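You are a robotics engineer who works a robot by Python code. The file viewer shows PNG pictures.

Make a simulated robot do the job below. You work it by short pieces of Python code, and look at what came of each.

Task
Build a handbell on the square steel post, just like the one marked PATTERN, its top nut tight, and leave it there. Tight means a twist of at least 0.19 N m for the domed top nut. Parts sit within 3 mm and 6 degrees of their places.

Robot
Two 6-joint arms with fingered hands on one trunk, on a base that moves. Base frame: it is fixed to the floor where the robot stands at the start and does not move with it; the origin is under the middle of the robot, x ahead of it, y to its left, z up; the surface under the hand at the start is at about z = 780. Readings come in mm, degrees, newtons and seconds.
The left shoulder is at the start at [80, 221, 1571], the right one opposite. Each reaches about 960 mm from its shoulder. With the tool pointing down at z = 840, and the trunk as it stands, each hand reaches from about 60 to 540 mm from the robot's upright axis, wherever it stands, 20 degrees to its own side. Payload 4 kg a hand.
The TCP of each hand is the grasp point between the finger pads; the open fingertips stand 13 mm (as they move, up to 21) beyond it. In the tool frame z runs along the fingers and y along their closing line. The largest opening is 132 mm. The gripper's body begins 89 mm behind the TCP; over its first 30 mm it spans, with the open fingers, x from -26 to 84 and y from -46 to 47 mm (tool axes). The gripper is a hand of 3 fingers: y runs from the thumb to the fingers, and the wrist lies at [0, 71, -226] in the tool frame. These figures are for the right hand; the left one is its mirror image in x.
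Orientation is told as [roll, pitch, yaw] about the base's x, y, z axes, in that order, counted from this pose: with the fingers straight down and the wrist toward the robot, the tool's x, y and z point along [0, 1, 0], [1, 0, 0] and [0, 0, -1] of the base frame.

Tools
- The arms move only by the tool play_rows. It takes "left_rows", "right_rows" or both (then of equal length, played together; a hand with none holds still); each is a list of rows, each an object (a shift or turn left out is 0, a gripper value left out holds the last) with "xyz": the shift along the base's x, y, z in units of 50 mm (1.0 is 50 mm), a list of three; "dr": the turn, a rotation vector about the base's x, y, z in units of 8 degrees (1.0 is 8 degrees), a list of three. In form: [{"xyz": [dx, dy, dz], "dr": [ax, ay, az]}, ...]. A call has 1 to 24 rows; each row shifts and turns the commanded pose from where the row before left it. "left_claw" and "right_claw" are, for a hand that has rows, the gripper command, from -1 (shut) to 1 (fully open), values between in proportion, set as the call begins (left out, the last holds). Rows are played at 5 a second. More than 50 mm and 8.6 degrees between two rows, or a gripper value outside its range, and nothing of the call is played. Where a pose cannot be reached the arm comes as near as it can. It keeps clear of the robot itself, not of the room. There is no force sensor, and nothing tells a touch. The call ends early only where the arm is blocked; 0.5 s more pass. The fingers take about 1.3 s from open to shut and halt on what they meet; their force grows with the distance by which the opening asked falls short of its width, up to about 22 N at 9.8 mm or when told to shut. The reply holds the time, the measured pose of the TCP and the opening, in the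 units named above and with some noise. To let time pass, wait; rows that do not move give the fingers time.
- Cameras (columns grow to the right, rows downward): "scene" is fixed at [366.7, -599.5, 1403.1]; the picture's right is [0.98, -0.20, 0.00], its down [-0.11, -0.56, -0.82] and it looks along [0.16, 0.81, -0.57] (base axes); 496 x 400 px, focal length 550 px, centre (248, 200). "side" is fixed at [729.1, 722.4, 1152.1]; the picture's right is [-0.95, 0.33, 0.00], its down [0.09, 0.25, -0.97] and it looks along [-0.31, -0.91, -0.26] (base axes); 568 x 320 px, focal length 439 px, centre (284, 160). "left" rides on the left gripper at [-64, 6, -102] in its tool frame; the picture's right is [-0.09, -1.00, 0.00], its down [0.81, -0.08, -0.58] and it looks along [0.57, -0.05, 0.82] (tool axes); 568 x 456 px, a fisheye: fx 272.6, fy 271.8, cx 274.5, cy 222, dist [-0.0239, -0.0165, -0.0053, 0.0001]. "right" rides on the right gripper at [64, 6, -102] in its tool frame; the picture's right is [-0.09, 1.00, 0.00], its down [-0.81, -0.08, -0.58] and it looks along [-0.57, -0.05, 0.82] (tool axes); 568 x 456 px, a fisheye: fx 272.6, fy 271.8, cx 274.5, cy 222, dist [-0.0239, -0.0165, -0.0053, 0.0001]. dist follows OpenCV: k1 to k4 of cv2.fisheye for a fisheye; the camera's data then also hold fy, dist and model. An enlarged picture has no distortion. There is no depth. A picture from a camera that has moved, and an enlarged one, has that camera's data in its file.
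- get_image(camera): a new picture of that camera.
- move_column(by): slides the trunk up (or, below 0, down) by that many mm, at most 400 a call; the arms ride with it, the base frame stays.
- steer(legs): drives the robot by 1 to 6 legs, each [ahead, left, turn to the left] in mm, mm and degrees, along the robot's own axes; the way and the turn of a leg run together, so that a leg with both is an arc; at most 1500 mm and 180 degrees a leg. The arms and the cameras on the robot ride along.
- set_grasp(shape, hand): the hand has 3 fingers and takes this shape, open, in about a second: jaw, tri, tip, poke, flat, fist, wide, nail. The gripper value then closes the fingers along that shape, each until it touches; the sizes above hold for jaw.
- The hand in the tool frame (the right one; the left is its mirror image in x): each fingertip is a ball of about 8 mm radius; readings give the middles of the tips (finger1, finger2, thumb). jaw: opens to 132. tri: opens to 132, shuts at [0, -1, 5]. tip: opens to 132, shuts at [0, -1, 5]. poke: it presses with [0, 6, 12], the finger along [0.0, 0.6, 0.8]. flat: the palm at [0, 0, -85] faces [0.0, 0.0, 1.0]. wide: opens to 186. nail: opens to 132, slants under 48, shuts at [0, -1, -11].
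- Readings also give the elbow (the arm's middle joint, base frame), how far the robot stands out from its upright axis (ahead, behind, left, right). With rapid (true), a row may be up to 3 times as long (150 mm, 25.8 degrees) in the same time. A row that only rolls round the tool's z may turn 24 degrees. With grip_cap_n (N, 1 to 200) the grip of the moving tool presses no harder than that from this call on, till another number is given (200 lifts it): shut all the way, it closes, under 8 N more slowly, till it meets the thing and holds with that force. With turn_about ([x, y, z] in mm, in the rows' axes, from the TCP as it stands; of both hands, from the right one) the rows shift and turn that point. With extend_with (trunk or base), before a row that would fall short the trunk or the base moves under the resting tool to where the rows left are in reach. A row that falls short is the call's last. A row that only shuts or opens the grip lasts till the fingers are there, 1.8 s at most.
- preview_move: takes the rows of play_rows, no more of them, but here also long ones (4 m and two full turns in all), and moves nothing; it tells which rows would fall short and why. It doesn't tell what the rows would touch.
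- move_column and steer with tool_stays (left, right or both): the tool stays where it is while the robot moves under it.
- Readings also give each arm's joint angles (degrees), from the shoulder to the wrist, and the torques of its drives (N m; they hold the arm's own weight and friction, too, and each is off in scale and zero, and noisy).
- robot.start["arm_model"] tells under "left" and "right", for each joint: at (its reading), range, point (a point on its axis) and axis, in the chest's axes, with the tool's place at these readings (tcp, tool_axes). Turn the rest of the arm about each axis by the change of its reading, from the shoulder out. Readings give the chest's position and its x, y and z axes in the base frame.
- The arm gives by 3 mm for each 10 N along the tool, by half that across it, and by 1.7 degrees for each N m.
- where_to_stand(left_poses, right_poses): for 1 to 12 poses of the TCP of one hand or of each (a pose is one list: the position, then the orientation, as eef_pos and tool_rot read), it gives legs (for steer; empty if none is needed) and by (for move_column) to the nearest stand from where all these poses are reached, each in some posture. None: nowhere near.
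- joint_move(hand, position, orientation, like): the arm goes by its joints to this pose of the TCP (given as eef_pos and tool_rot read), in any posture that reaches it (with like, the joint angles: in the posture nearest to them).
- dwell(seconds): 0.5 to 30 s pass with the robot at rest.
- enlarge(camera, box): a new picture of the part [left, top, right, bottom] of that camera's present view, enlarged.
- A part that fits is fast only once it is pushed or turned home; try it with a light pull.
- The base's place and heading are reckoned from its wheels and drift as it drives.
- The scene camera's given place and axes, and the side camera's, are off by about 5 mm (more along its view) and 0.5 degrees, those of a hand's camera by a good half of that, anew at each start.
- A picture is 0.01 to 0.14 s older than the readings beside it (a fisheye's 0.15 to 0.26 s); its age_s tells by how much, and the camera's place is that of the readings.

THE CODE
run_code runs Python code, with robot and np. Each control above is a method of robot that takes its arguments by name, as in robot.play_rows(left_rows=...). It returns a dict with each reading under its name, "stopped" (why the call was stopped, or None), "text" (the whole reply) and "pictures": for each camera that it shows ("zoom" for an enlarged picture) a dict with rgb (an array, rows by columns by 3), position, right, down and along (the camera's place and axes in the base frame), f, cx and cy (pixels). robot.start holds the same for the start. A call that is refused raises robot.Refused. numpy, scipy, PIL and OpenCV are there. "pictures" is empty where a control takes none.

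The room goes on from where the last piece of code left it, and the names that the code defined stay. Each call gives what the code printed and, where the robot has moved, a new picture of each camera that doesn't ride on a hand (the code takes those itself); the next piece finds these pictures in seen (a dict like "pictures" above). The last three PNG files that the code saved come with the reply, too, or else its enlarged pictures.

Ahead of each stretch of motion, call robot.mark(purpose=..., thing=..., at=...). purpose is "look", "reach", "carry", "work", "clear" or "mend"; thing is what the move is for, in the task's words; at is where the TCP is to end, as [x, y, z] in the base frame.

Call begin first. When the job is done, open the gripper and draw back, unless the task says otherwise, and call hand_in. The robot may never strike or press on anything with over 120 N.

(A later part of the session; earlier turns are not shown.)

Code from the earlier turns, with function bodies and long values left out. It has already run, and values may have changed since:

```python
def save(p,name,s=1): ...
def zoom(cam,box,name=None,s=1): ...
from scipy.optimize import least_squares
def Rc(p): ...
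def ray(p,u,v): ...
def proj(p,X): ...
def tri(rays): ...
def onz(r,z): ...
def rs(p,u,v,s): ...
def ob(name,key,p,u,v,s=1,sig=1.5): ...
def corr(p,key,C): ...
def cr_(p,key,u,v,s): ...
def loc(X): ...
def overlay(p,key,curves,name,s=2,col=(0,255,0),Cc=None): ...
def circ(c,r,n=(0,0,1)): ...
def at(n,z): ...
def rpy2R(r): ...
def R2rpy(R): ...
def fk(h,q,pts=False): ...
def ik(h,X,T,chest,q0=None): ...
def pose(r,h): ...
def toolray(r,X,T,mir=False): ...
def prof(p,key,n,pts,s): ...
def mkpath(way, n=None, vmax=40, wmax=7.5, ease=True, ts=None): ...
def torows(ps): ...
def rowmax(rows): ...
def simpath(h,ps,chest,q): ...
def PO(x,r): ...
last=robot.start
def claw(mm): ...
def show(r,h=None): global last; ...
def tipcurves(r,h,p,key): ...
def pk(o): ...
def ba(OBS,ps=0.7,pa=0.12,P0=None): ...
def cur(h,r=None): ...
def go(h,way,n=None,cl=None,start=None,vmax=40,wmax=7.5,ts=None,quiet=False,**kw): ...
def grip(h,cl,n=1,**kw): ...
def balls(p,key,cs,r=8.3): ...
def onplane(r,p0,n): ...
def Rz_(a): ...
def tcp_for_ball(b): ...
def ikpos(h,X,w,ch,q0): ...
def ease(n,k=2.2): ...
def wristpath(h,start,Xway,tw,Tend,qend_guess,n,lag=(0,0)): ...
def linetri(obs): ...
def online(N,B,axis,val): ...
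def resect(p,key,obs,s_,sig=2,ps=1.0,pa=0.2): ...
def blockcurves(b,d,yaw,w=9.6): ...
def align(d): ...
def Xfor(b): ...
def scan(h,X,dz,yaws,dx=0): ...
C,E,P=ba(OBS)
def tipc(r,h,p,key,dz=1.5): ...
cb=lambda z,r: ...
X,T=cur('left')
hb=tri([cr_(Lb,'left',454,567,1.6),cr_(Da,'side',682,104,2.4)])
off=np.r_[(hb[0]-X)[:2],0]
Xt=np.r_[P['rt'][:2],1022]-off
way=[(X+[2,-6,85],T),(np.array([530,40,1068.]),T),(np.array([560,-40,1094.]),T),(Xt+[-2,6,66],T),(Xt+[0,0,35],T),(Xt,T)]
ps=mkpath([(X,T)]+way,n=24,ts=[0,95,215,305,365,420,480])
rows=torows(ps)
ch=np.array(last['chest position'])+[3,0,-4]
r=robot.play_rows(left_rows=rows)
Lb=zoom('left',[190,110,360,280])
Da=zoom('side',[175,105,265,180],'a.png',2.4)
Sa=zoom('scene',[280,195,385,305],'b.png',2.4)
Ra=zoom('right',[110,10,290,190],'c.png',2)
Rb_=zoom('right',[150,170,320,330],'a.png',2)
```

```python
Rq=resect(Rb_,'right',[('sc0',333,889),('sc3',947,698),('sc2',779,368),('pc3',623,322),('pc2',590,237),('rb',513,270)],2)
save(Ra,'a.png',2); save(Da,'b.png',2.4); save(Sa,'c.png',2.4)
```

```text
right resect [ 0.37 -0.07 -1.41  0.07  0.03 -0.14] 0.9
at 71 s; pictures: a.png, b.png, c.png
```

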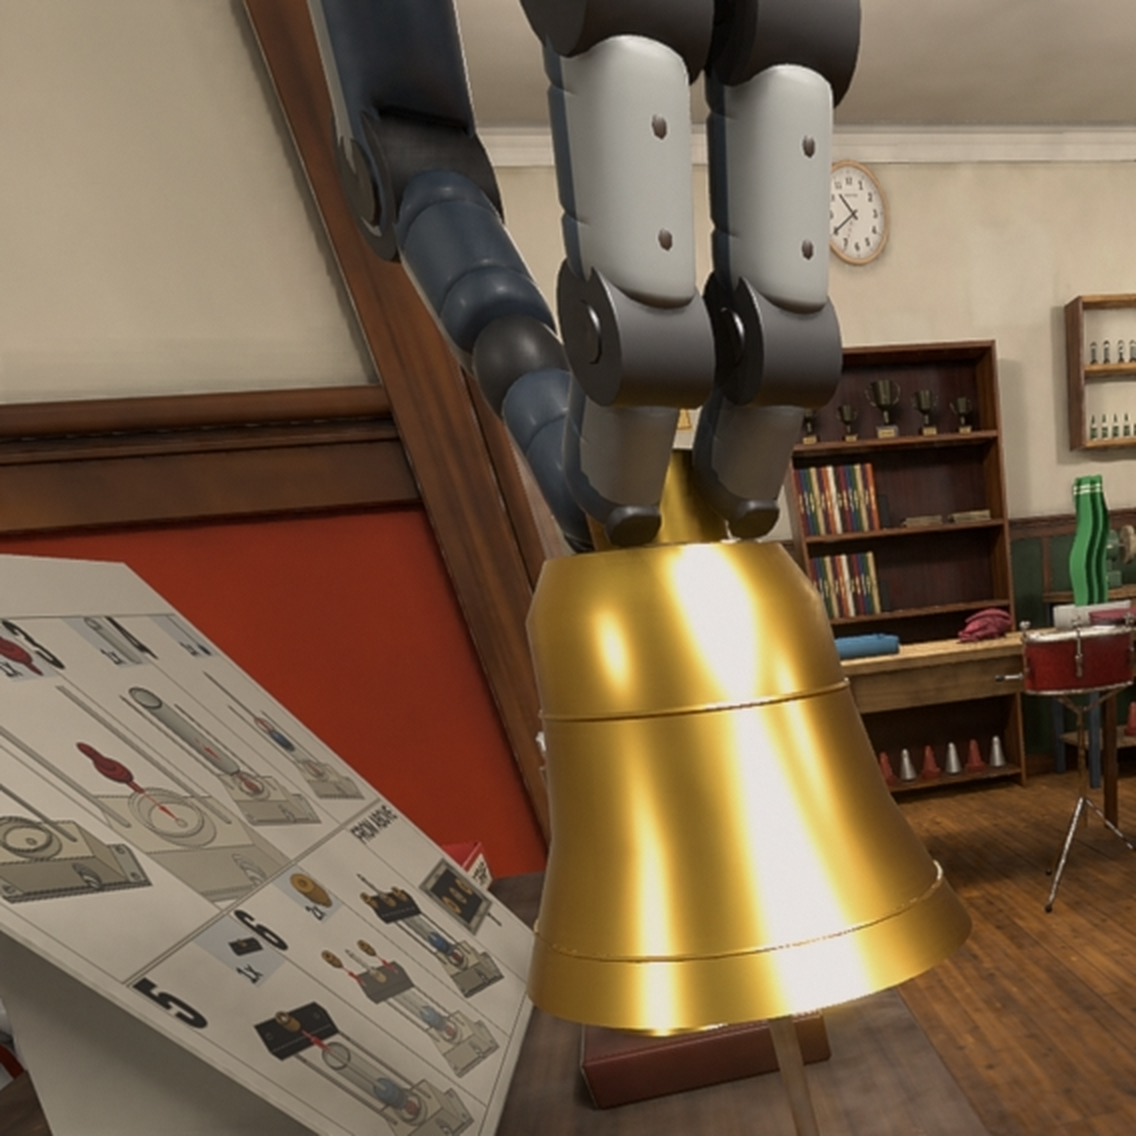

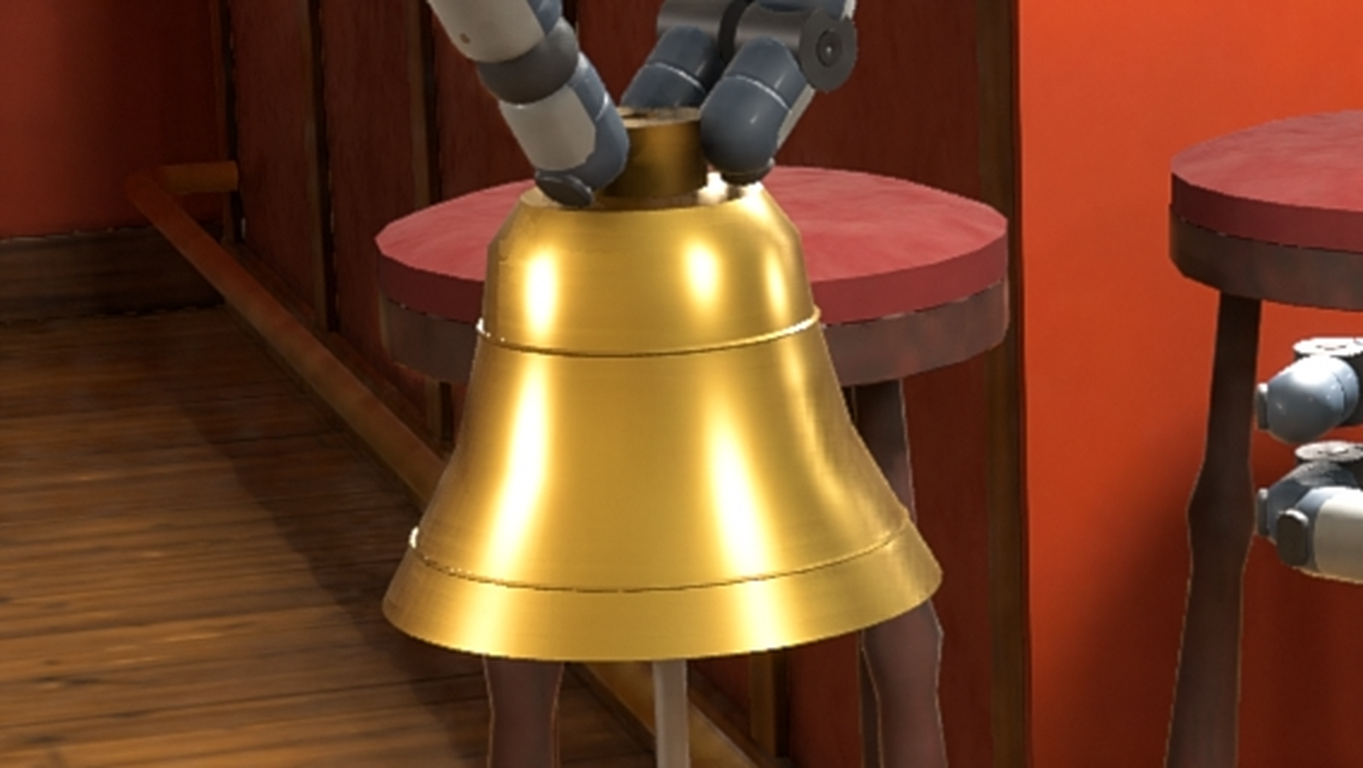

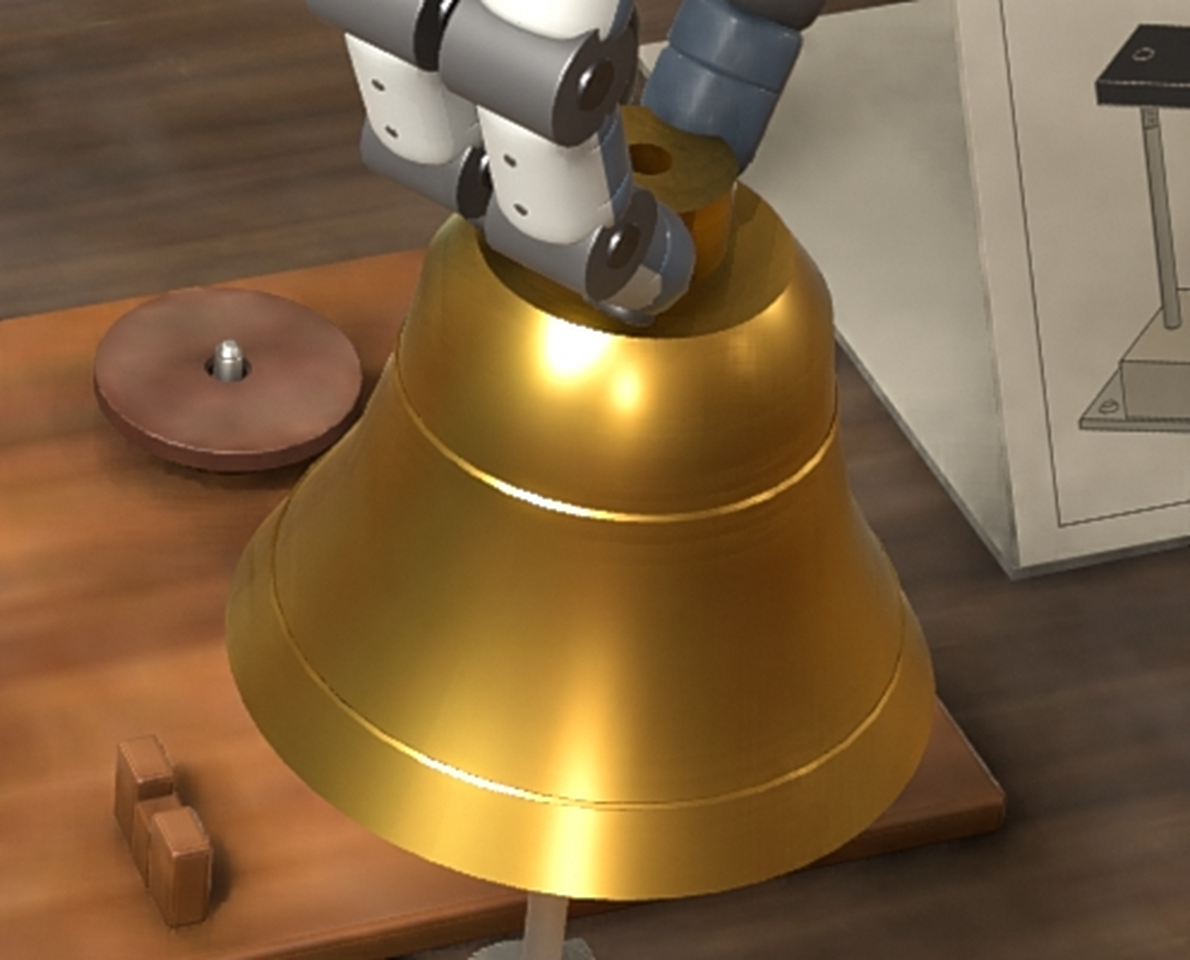

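```python
ZC={k:np.zeros(6) for k in C}
# corrected cameras
def applycorr(p,src,srcq):
    # apply to p the same correction that took src->srcq
    q=dict(p); dR=Rc(srcq).T@Rc(src)
    q['position']=np.array(p['position'])+(srcq['position']-np.array(src['position']))
    R2=(dR@Rc(p).T).T; q['right'],q['down'],q['along']=R2
    return q
print(np.array(Ra['position'])-Rb_['position'])
Raq=applycorr(Ra,Rb_,Rq)
Daq=corr(Da,'side',C); Saq=corr(Sa,'scene',C)
pts={'mouth':[(Daq,2.4,[(382,606),(942,575),(640,660),(500,654),(800,642)]),(Saq,2.4,[(226,620),(934,680),(620,899),(400,841),(850,833)]),(Raq,2,[(528,995),(971,922),(670,1032),(850,1000)])],
 'ring':[(Daq,2.4,[(477,325),(820,315),(620,355),(540,351),(750,341)]),(Saq,2.4,[(397,360),(838,400),(640,519),(520,493),(770,492)]),(Raq,2,[(541,718),(849,682),(690,712)])],
 'sh':[(Daq,2.4,[(520,198),(763,187),(640,209)]),(Saq,2.4,[(660,338),(560,315),(770,303)]),(Raq,2,[(546,562),(780,543)])]}
def dcurve(q,s_,cv,uv):
    c=(proj(q,cv)+0.5)*s_-0.5; out=[]
    for p in uv:
        a=c[:-1];b=c[1:];d=b-a;t=np.clip(((p-a)*d).sum(1)/(d*d).sum(1),0,1);e=a+t[:,None]*d-p
        i=np.argmin((e*e).sum(1)); out.append(np.sign(d[i,0]*e[i,1]-d[i,1]*e[i,0])*np.linalg.norm(e[i]))
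    return out
def circ2(c,r,n,N=200):
    n=np.array(n,float); n/=np.linalg.norm(n); a=np.cross(n,[1,0.3,0.2]); a/=np.linalg.norm(a); b=np.cross(n,a)
    t=np.linspace(0,2*np.pi,N); return np.array(c)+r*(np.outer(np.cos(t),a)+np.outer(np.sin(t),b))
def fb(x):
    B=x[:3]; n=np.r_[x[3:5],1]; n/=np.linalg.norm(n); res=[]
    for k,(d,r) in zip(['mouth','ring','sh'],x[5:].reshape(3,2)):
        for q,s_,uv in pts[k]: res+=dcurve(q,s_,circ2(B-n*d,r,n),np.array(uv,float))
    res+=list((proj(Saq,B)[0]+0.5)*2.4-0.5-[649,158]); res+=list((proj(Daq,B)[0]+0.5)*2.4-0.5-[655,116])
    return np.array(res)
s=least_squares(fb,[580,-93.6,1020,0,0,89.5,52,39,31,13.5,22],loss='soft_l1',f_scale=2)
print(s.x.round(3),np.degrees(s.x[3:5])); print(s.fun.round(1))
B=s.x[:3]; n=np.r_[s.x[3:5],1]
cv=[circ2(B-n*d,r,n) for d,r in s.x[5:].reshape(3,2)]+[circ2(B,3.6,n),circ2(B,12.2,n),[P['rb'],P['rt']],[P['rb']+[3,0,0],P['rt']+[3,0,0]],[P['rb']-[3,0,0],P['rt']-[3,0,0]]]
overlay(Raq,'right',cv,'a.png',2,Cc=ZC);overlay(Daq,'side',cv,'b.png',2.4,Cc=ZC);overlay(Saq,'scene',cv,'c.png',2.4,Cc=ZC)
print(cur('left'))
```

```text
[0. 0. 0.]
[ 582.15  -93.06 1021.26    0.01   -0.01   89.11   51.82   38.1    31.14   13.81   22.11] [ 0.86 -0.6 ]
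[ -1.3  -2.1  -0.1   0.7   0.6  -1.    0.5  -1.6   3.7   4.2   2.8  -0.7  -3.5  -1.1  -2.2  -2.3  -0.6   0.    1.5   2.7  -0.   -0.1   1.9   1.3  -0.7  -3.4
  -3.   -0.5  -0.6   1.9  -0.5   3.5   1.1   1.4   4.7  -4.4  -0.2 -17.5   0. ]
(array([ 581.15,  -90.25, 1021.83]), array([[ 0.58, -0.82, -0.  ],
       [-0.82, -0.58, -0.  ],
       [-0.  ,  0.  , -1.  ]]))
at 71 s; pictures: a.png, b.png, c.png
```

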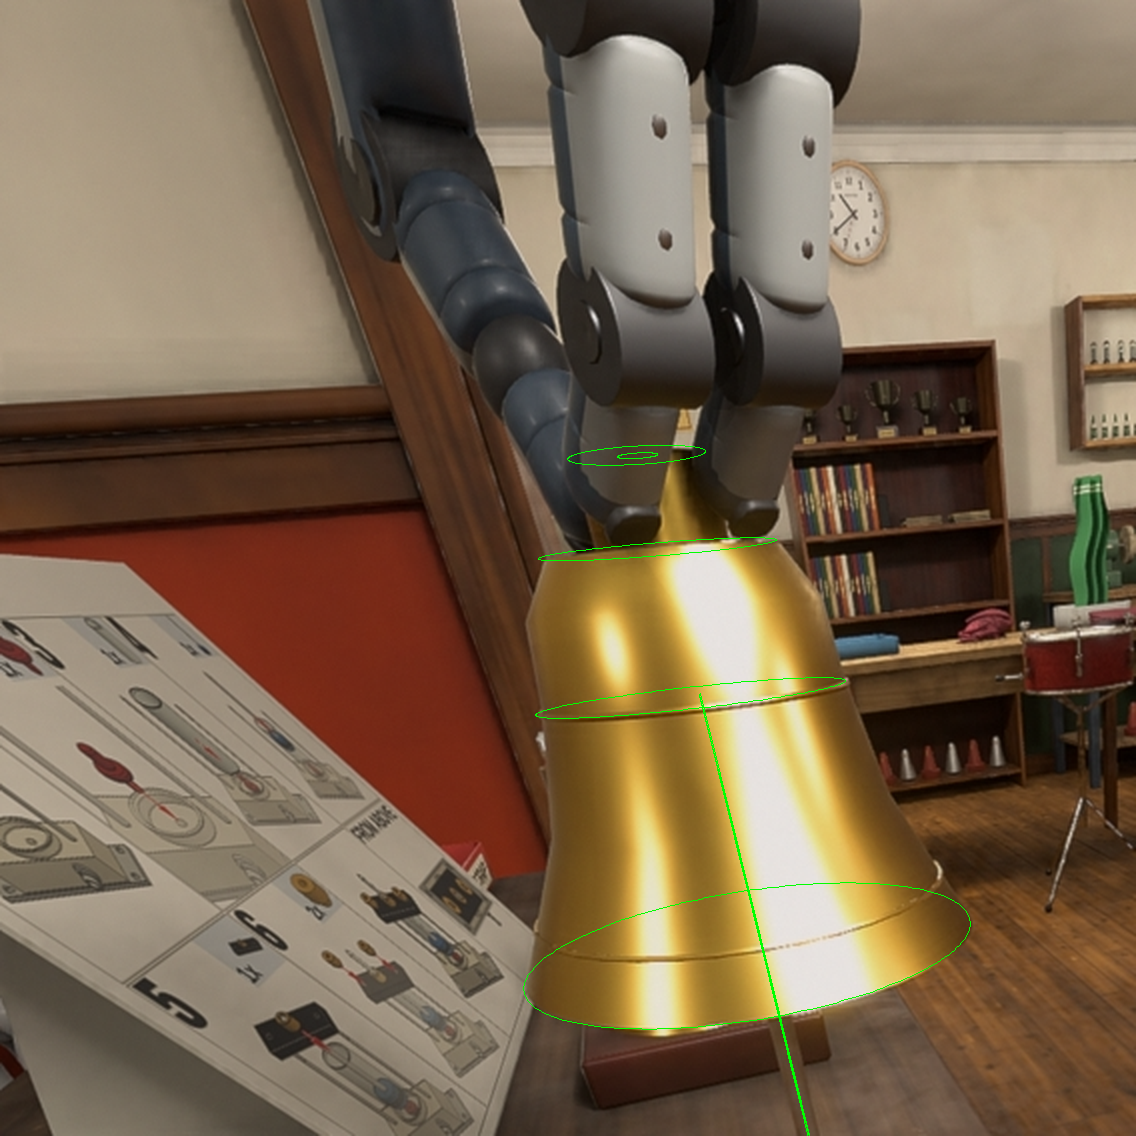

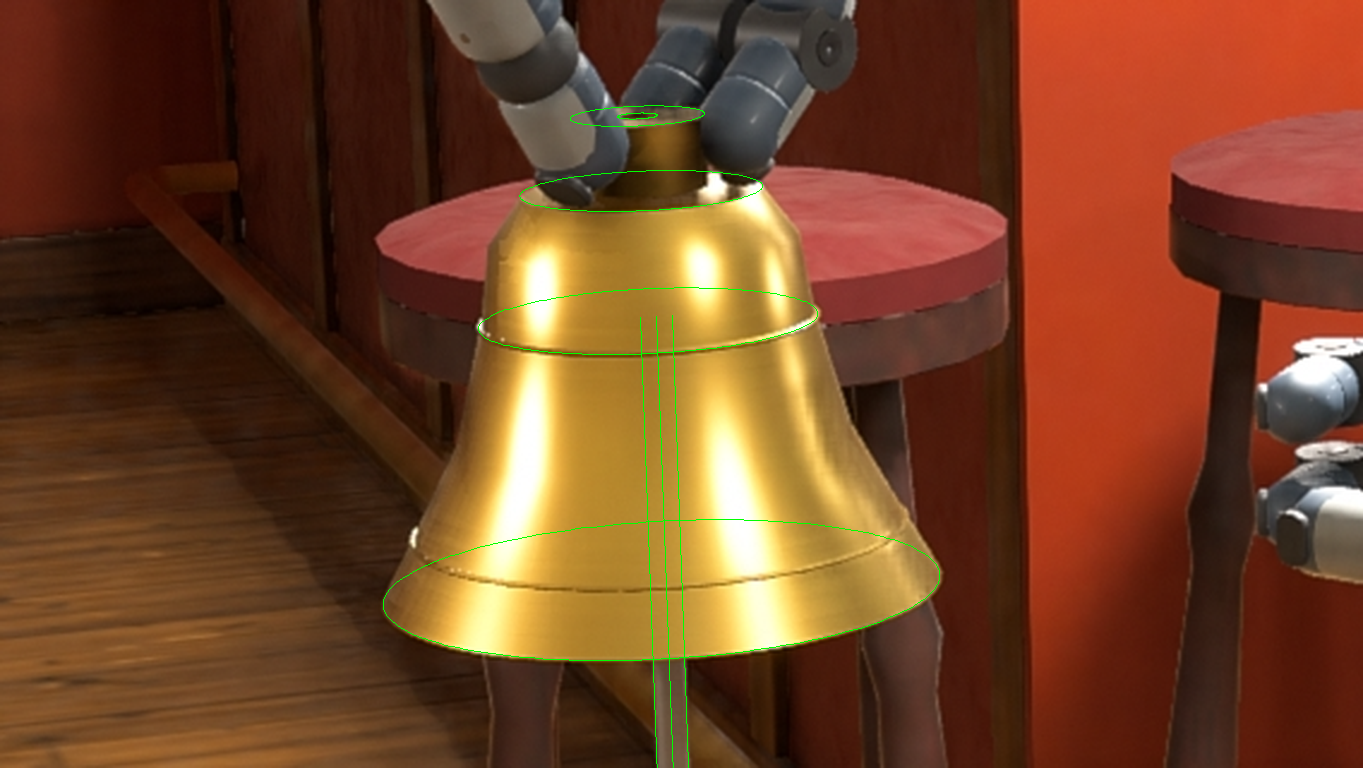

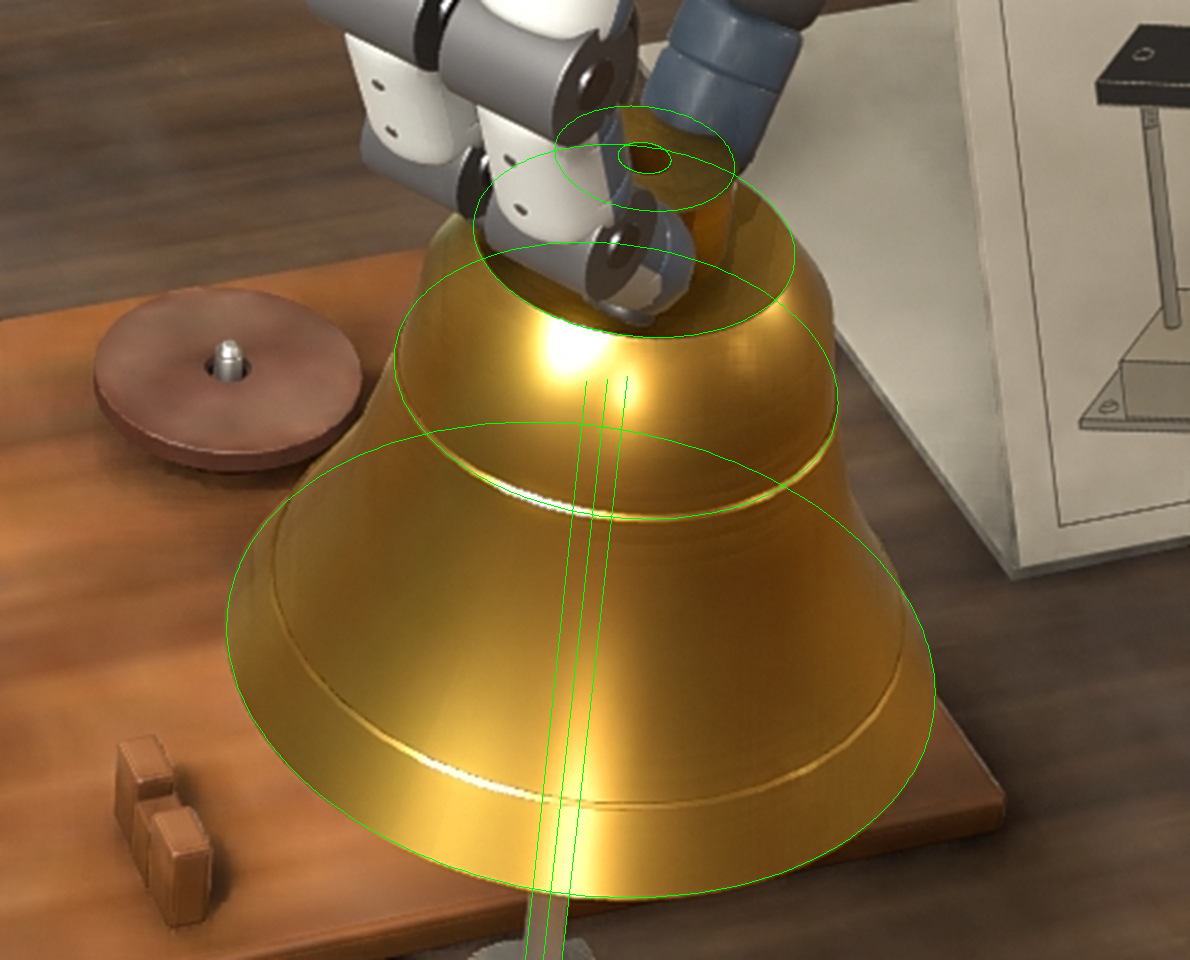

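```python
Rr=zoom('right',[160,130,300,270]); Rrq=applycorr(Rr,Rb_,Rq)
print(np.array(Rr['position'])-Rb_['position'])
cv2_=[circ2(B-n*d,r,n) for d,r in s.x[5:].reshape(3,2)]+[[P['rb']+[0,3,0],P['rt']+[0,3,0]],[P['rb']-[0,3,0],P['rt']-[0,3,0]]]
overlay(Rrq,'right',cv2_,'a.png',2,Cc=ZC)
```

```text
[0. 0. 0.]
at 71 s; pictures: a.png
```

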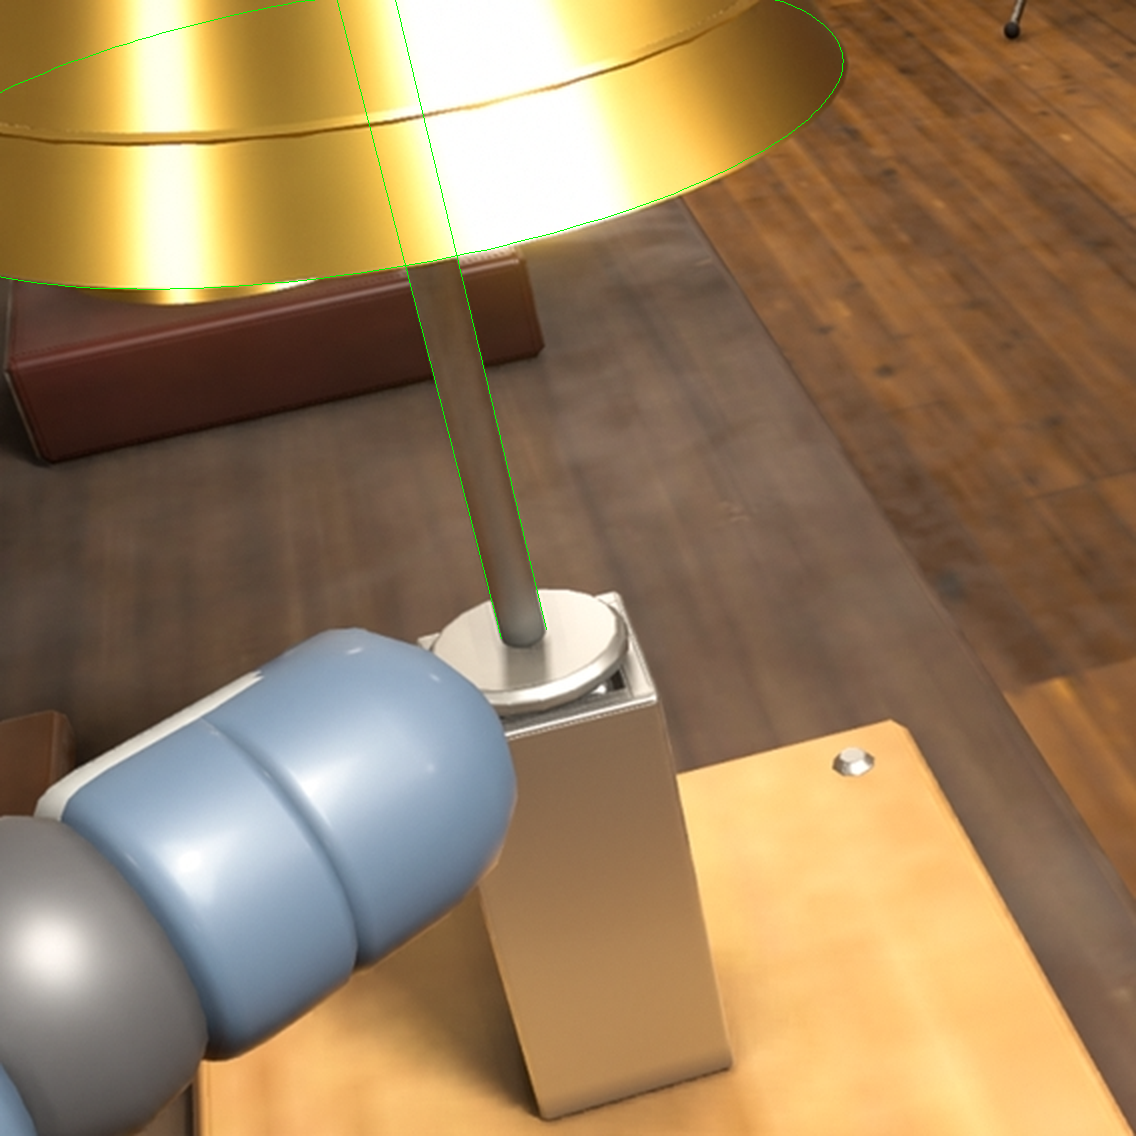

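```python
X,T=cur('left')
A=align(n)
Bt=np.array([580.04,-93.35,B[2]-12])
X1=Bt+A@(X-B); T1=A@T
print(X1,R2rpy(T1))
robot.mark(purpose='carry',thing='bell',at=[float(X1[0]),float(X1[1]),902.0])
r=go('left',[(X1,T1)],n=3,start=(X,T))
Db=zoom('side',[215,100,315,156],'b.png',2.4); Sb=zoom('scene',[330,30,420,103],'c.png',2.4)
print(Da.keys())
print([ (p['f'],p['cx'],p['cy'],p['rgb'].shape) for p in (Da,Sa,Db,Sb)])
```

```text
[ 579.03  -90.53 1009.79] [   0.88    0.15 -144.8 ]
(np.float64(6.7491348228660435), np.float64(0.5762637626292202), 3)
t 72.4 stopped None chest [3.4, -2.1, 1442.0] base [1.6, 1.1, -0.1]
left [580.4, -91.4, 1010.2] [1.0, 0.2, -144.8] gap 15.5 [[-12.4, 13.0, 5.4], [12.4, 16.8, 5.0], [0.0, -16.4, 3.7]] 
   q [-38.6, 31.5, 0.0, 80.9, -38.3, -96.5, -115.8] tau [0.8, 20.72, -0.47, 8.98, -0.7, 0.3, -0.11]
dict_keys(['position', 'right', 'down', 'along', 'f', 'cx', 'cy', 'age_s', 'rgb'])
[(1874.6, 557.1, 234.7, (320, 568, 3)), (1998.2, -59.3, 18.2, (400, 496, 3)), (2495.6, 391.9, 341.8, (320, 568, 3)), (3010.9, -447.9, 931.5, (400, 496, 3))]
at 72 s; pictures: scene, side, b.png, c.png
```

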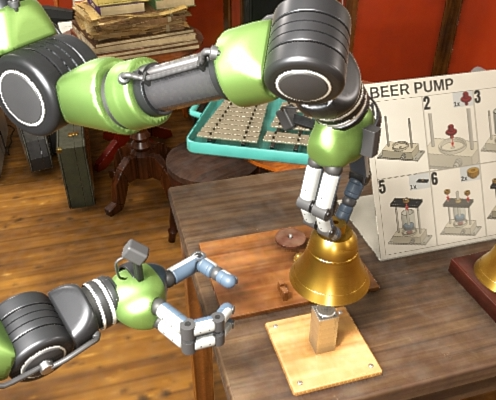

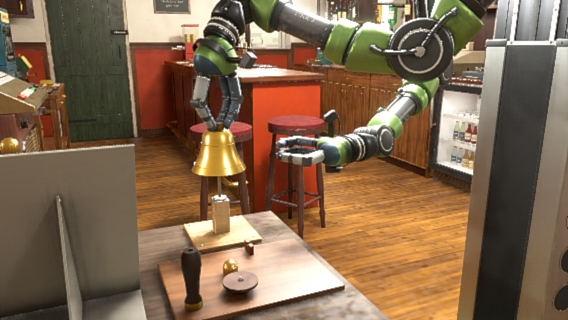

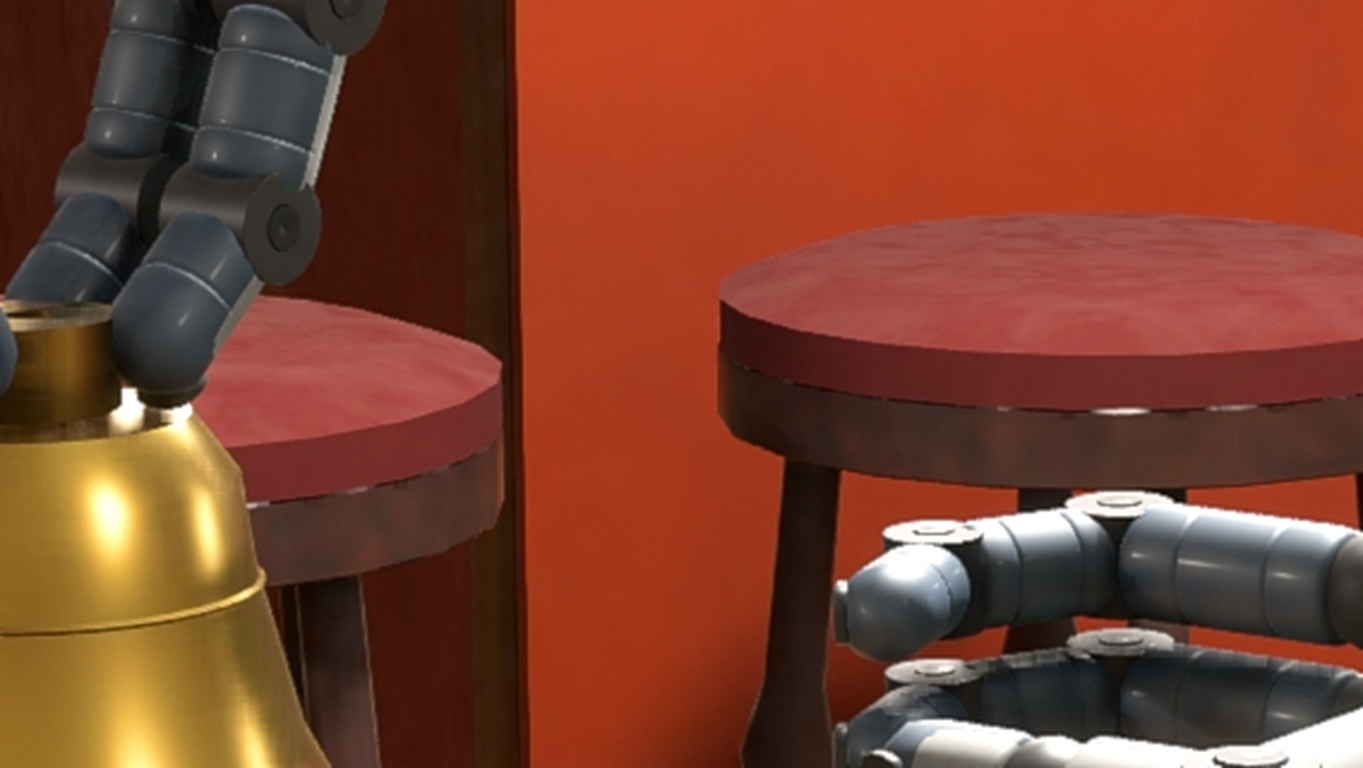

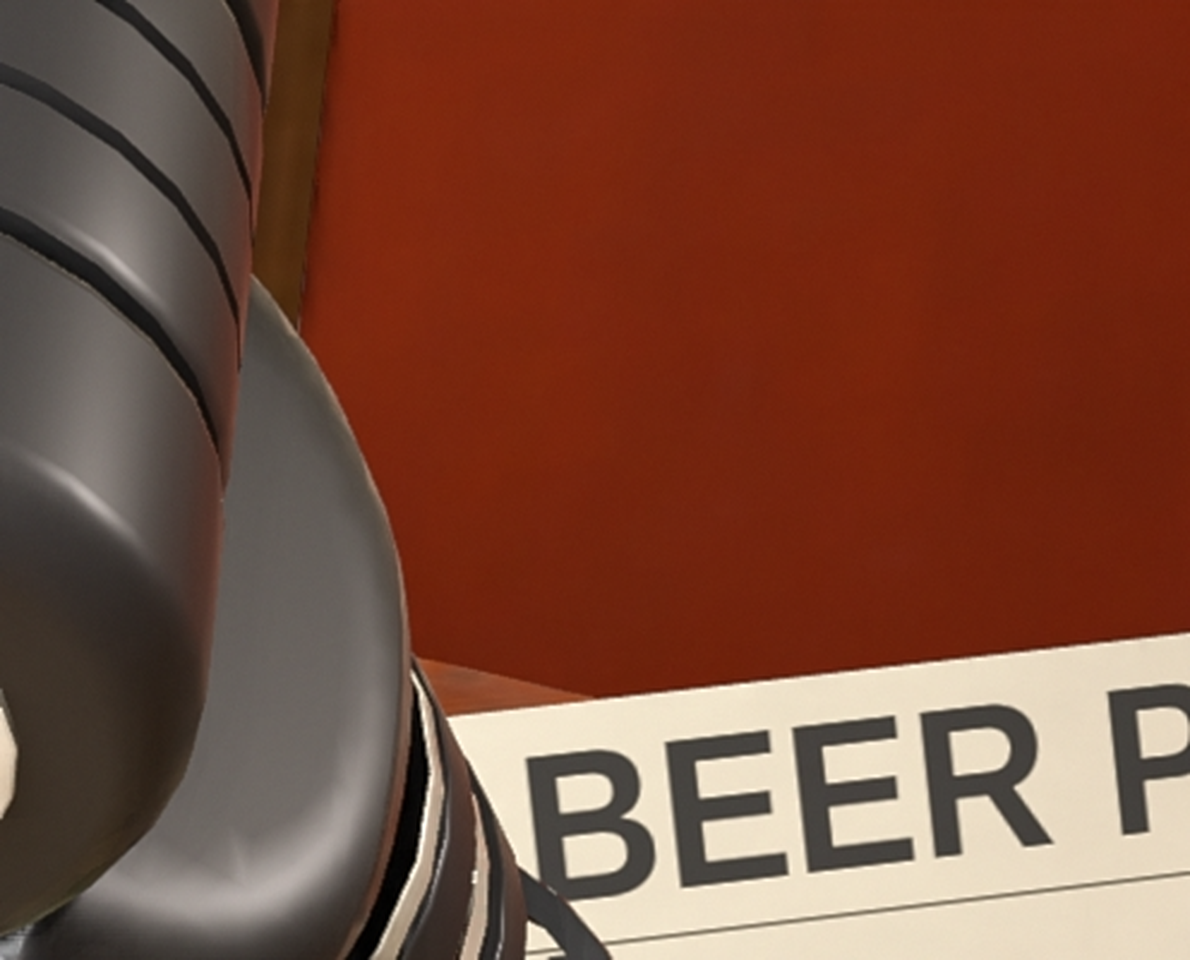

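```python
def zat(cam,X,w,name=None,s=1):
    p=robot.get_image(camera=cam)['pictures'][cam]; u,v=proj(corr(p,cam,C),np.array(X,float))[0]
    H,W=p['rgb'].shape[:2]; h=w if cam in('left','right') else w*H/W
    l=float(np.clip(u-w/2,0,W-w)); t=float(np.clip(v-h/2,0,H-h))
    return zoom(cam,[int(round(l)),int(round(t)),int(round(l+w)),int(round(t+h))],name,s)
def rightq():
    p=zoom('right',[150,170,320,330]); return p
bd=s.x[5:].reshape(3,2).copy()
def bellcv(B,n=(0,0,1)):
    n=np.array(n,float); B=np.array(B,float)
    return [circ2(B-n*d,r,n) for d,r in bd]+[circ2(B,3.6,n),circ2(B,12.2,n)]
Db=zat('side',Bt-[0,0,45],130); Sb=zat('scene',Bt-[0,0,45],120); Rb=zat('right',Bt-[0,0,45],160)
print(np.array(Rb['position'])-Rb_['position'])
Rbq=dict(Rb); Rbq=applycorr(Rb,Rb_,Rq); Rbq['position']=Rq['position']
overlay(Rbq,'right',bellcv(Bt),'a.png',2,Cc=ZC);overlay(Db,'side',bellcv(Bt),'b.png',2.4);overlay(Sb,'scene',bellcv(Bt),'c.png',2.4)
```

```text
[ 0.1 -0.1 -0.1]
at 72 s; pictures: a.png, b.png, c.png
```

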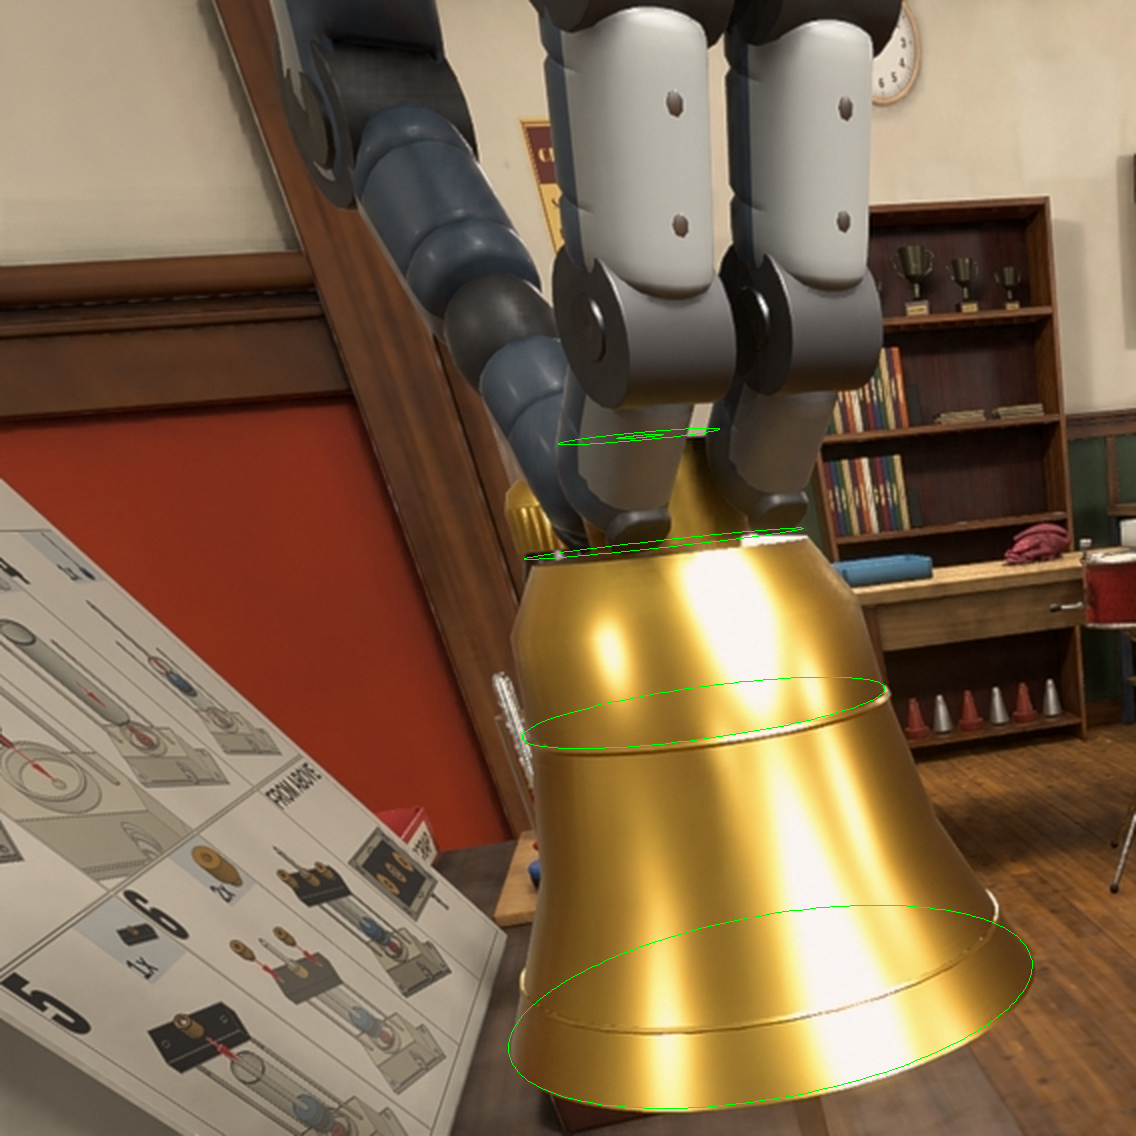

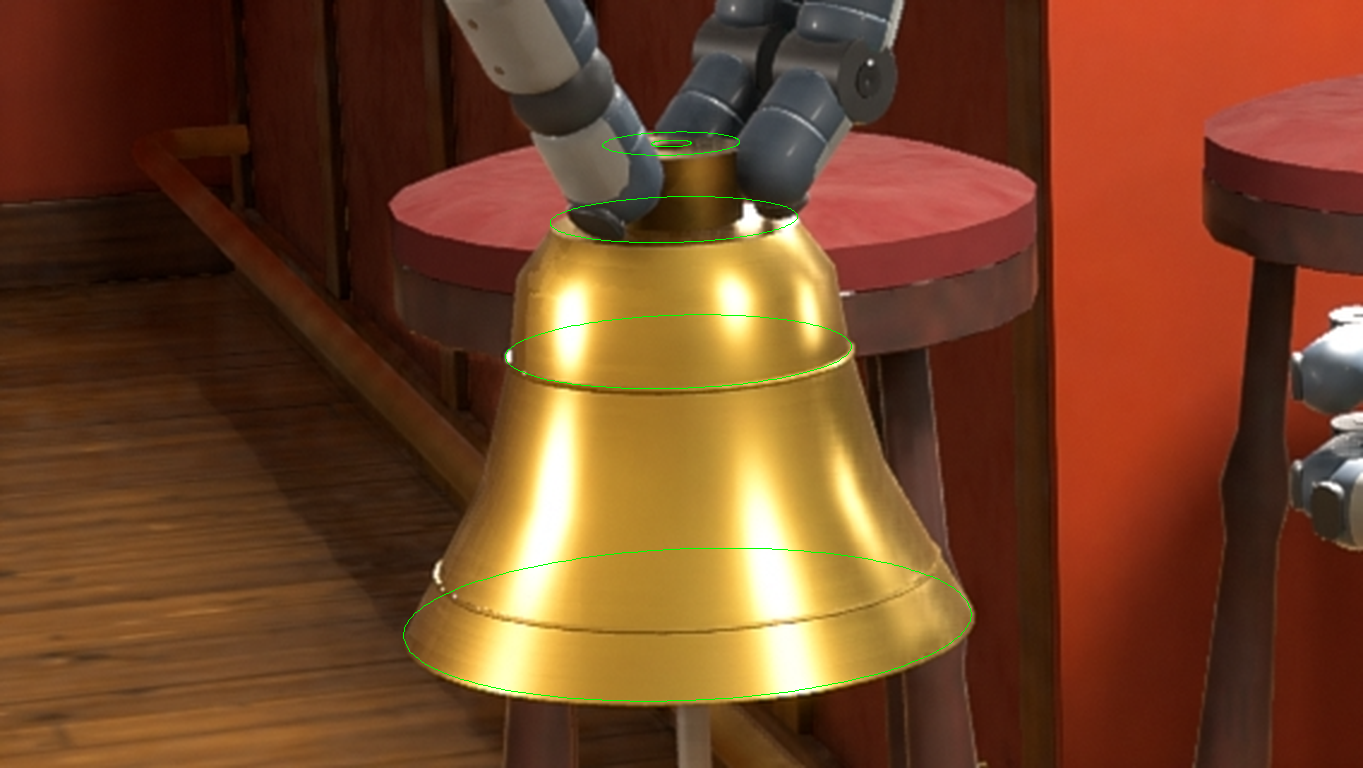

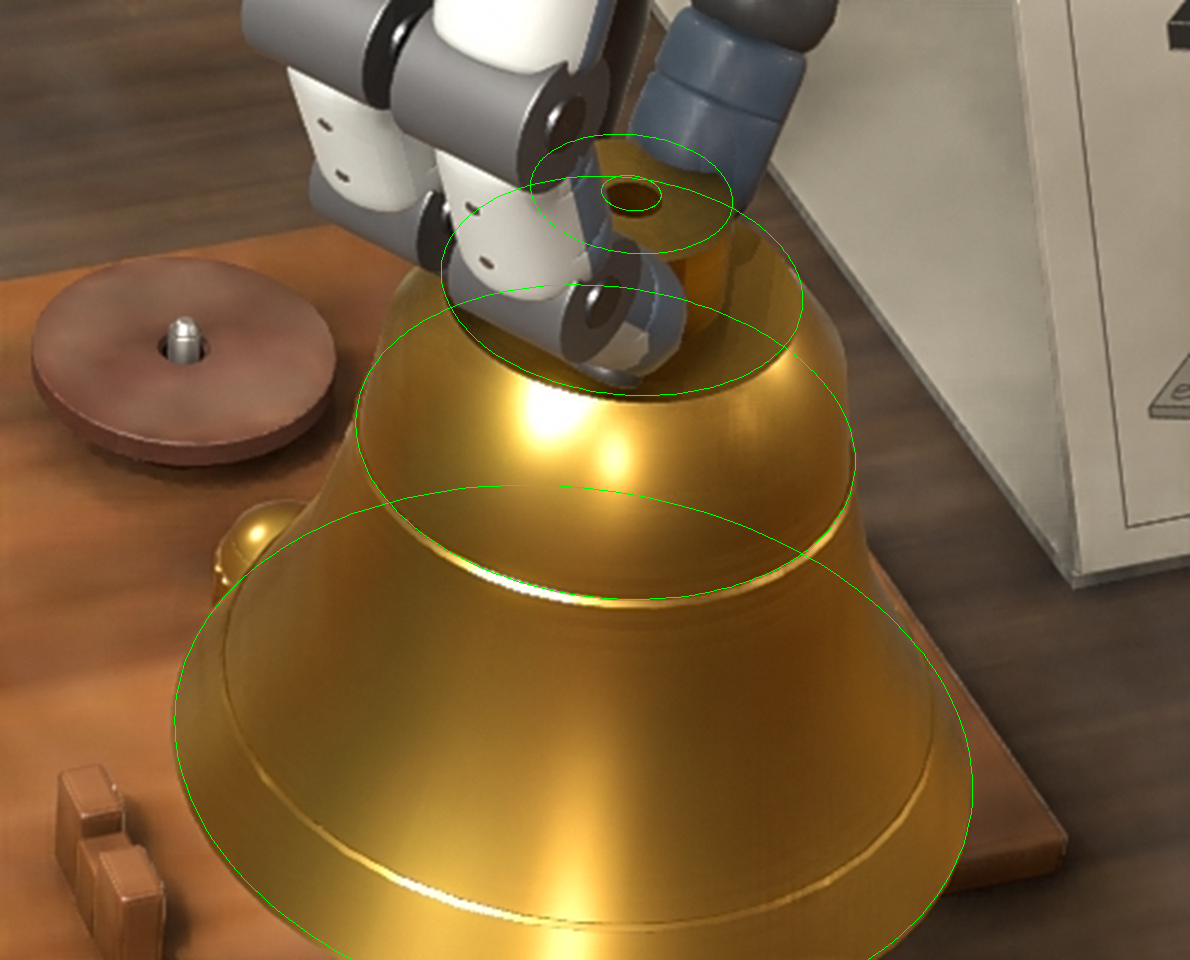

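```python
rows=[{'xyz':[0,0.3/50,-3/50]}]+[{'xyz':[0,0,-3.5/50]}]*4
r=robot.play_rows(left_rows=rows); show(r,'left')
Bt2=Bt-[0,0,17.6]
Db=zat('side',Bt2-[0,0,45],130); Sb=zat('scene',Bt2-[0,0,45],120); Lb2=zoom('left',[200,150,350,300],'a.png',1.6)
overlay(Db,'side',bellcv(Bt2),'b.png',2.4);overlay(Sb,'scene',bellcv(Bt2),'c.png',2.4)
```

```text
t 73.9 stopped None chest [3.4, -2.1, 1442.0] base [1.6, 1.1, -0.1]
left [578.6, -90.2, 993.0] [1.0, 0.2, -144.8] gap 15.8 [[-12.1, 12.5, 3.7], [12.0, 15.4, 4.1], [0.0, -16.4, 3.7]] 
   q [-38.6, 30.7, 0.0, 79.4, -38.2, -94.7, -114.4] tau [1.06, 20.5, -0.34, 8.64, -0.69, 0.44, -0.05]
at 74 s; pictures: scene, side, a.png, b.png, c.png
```

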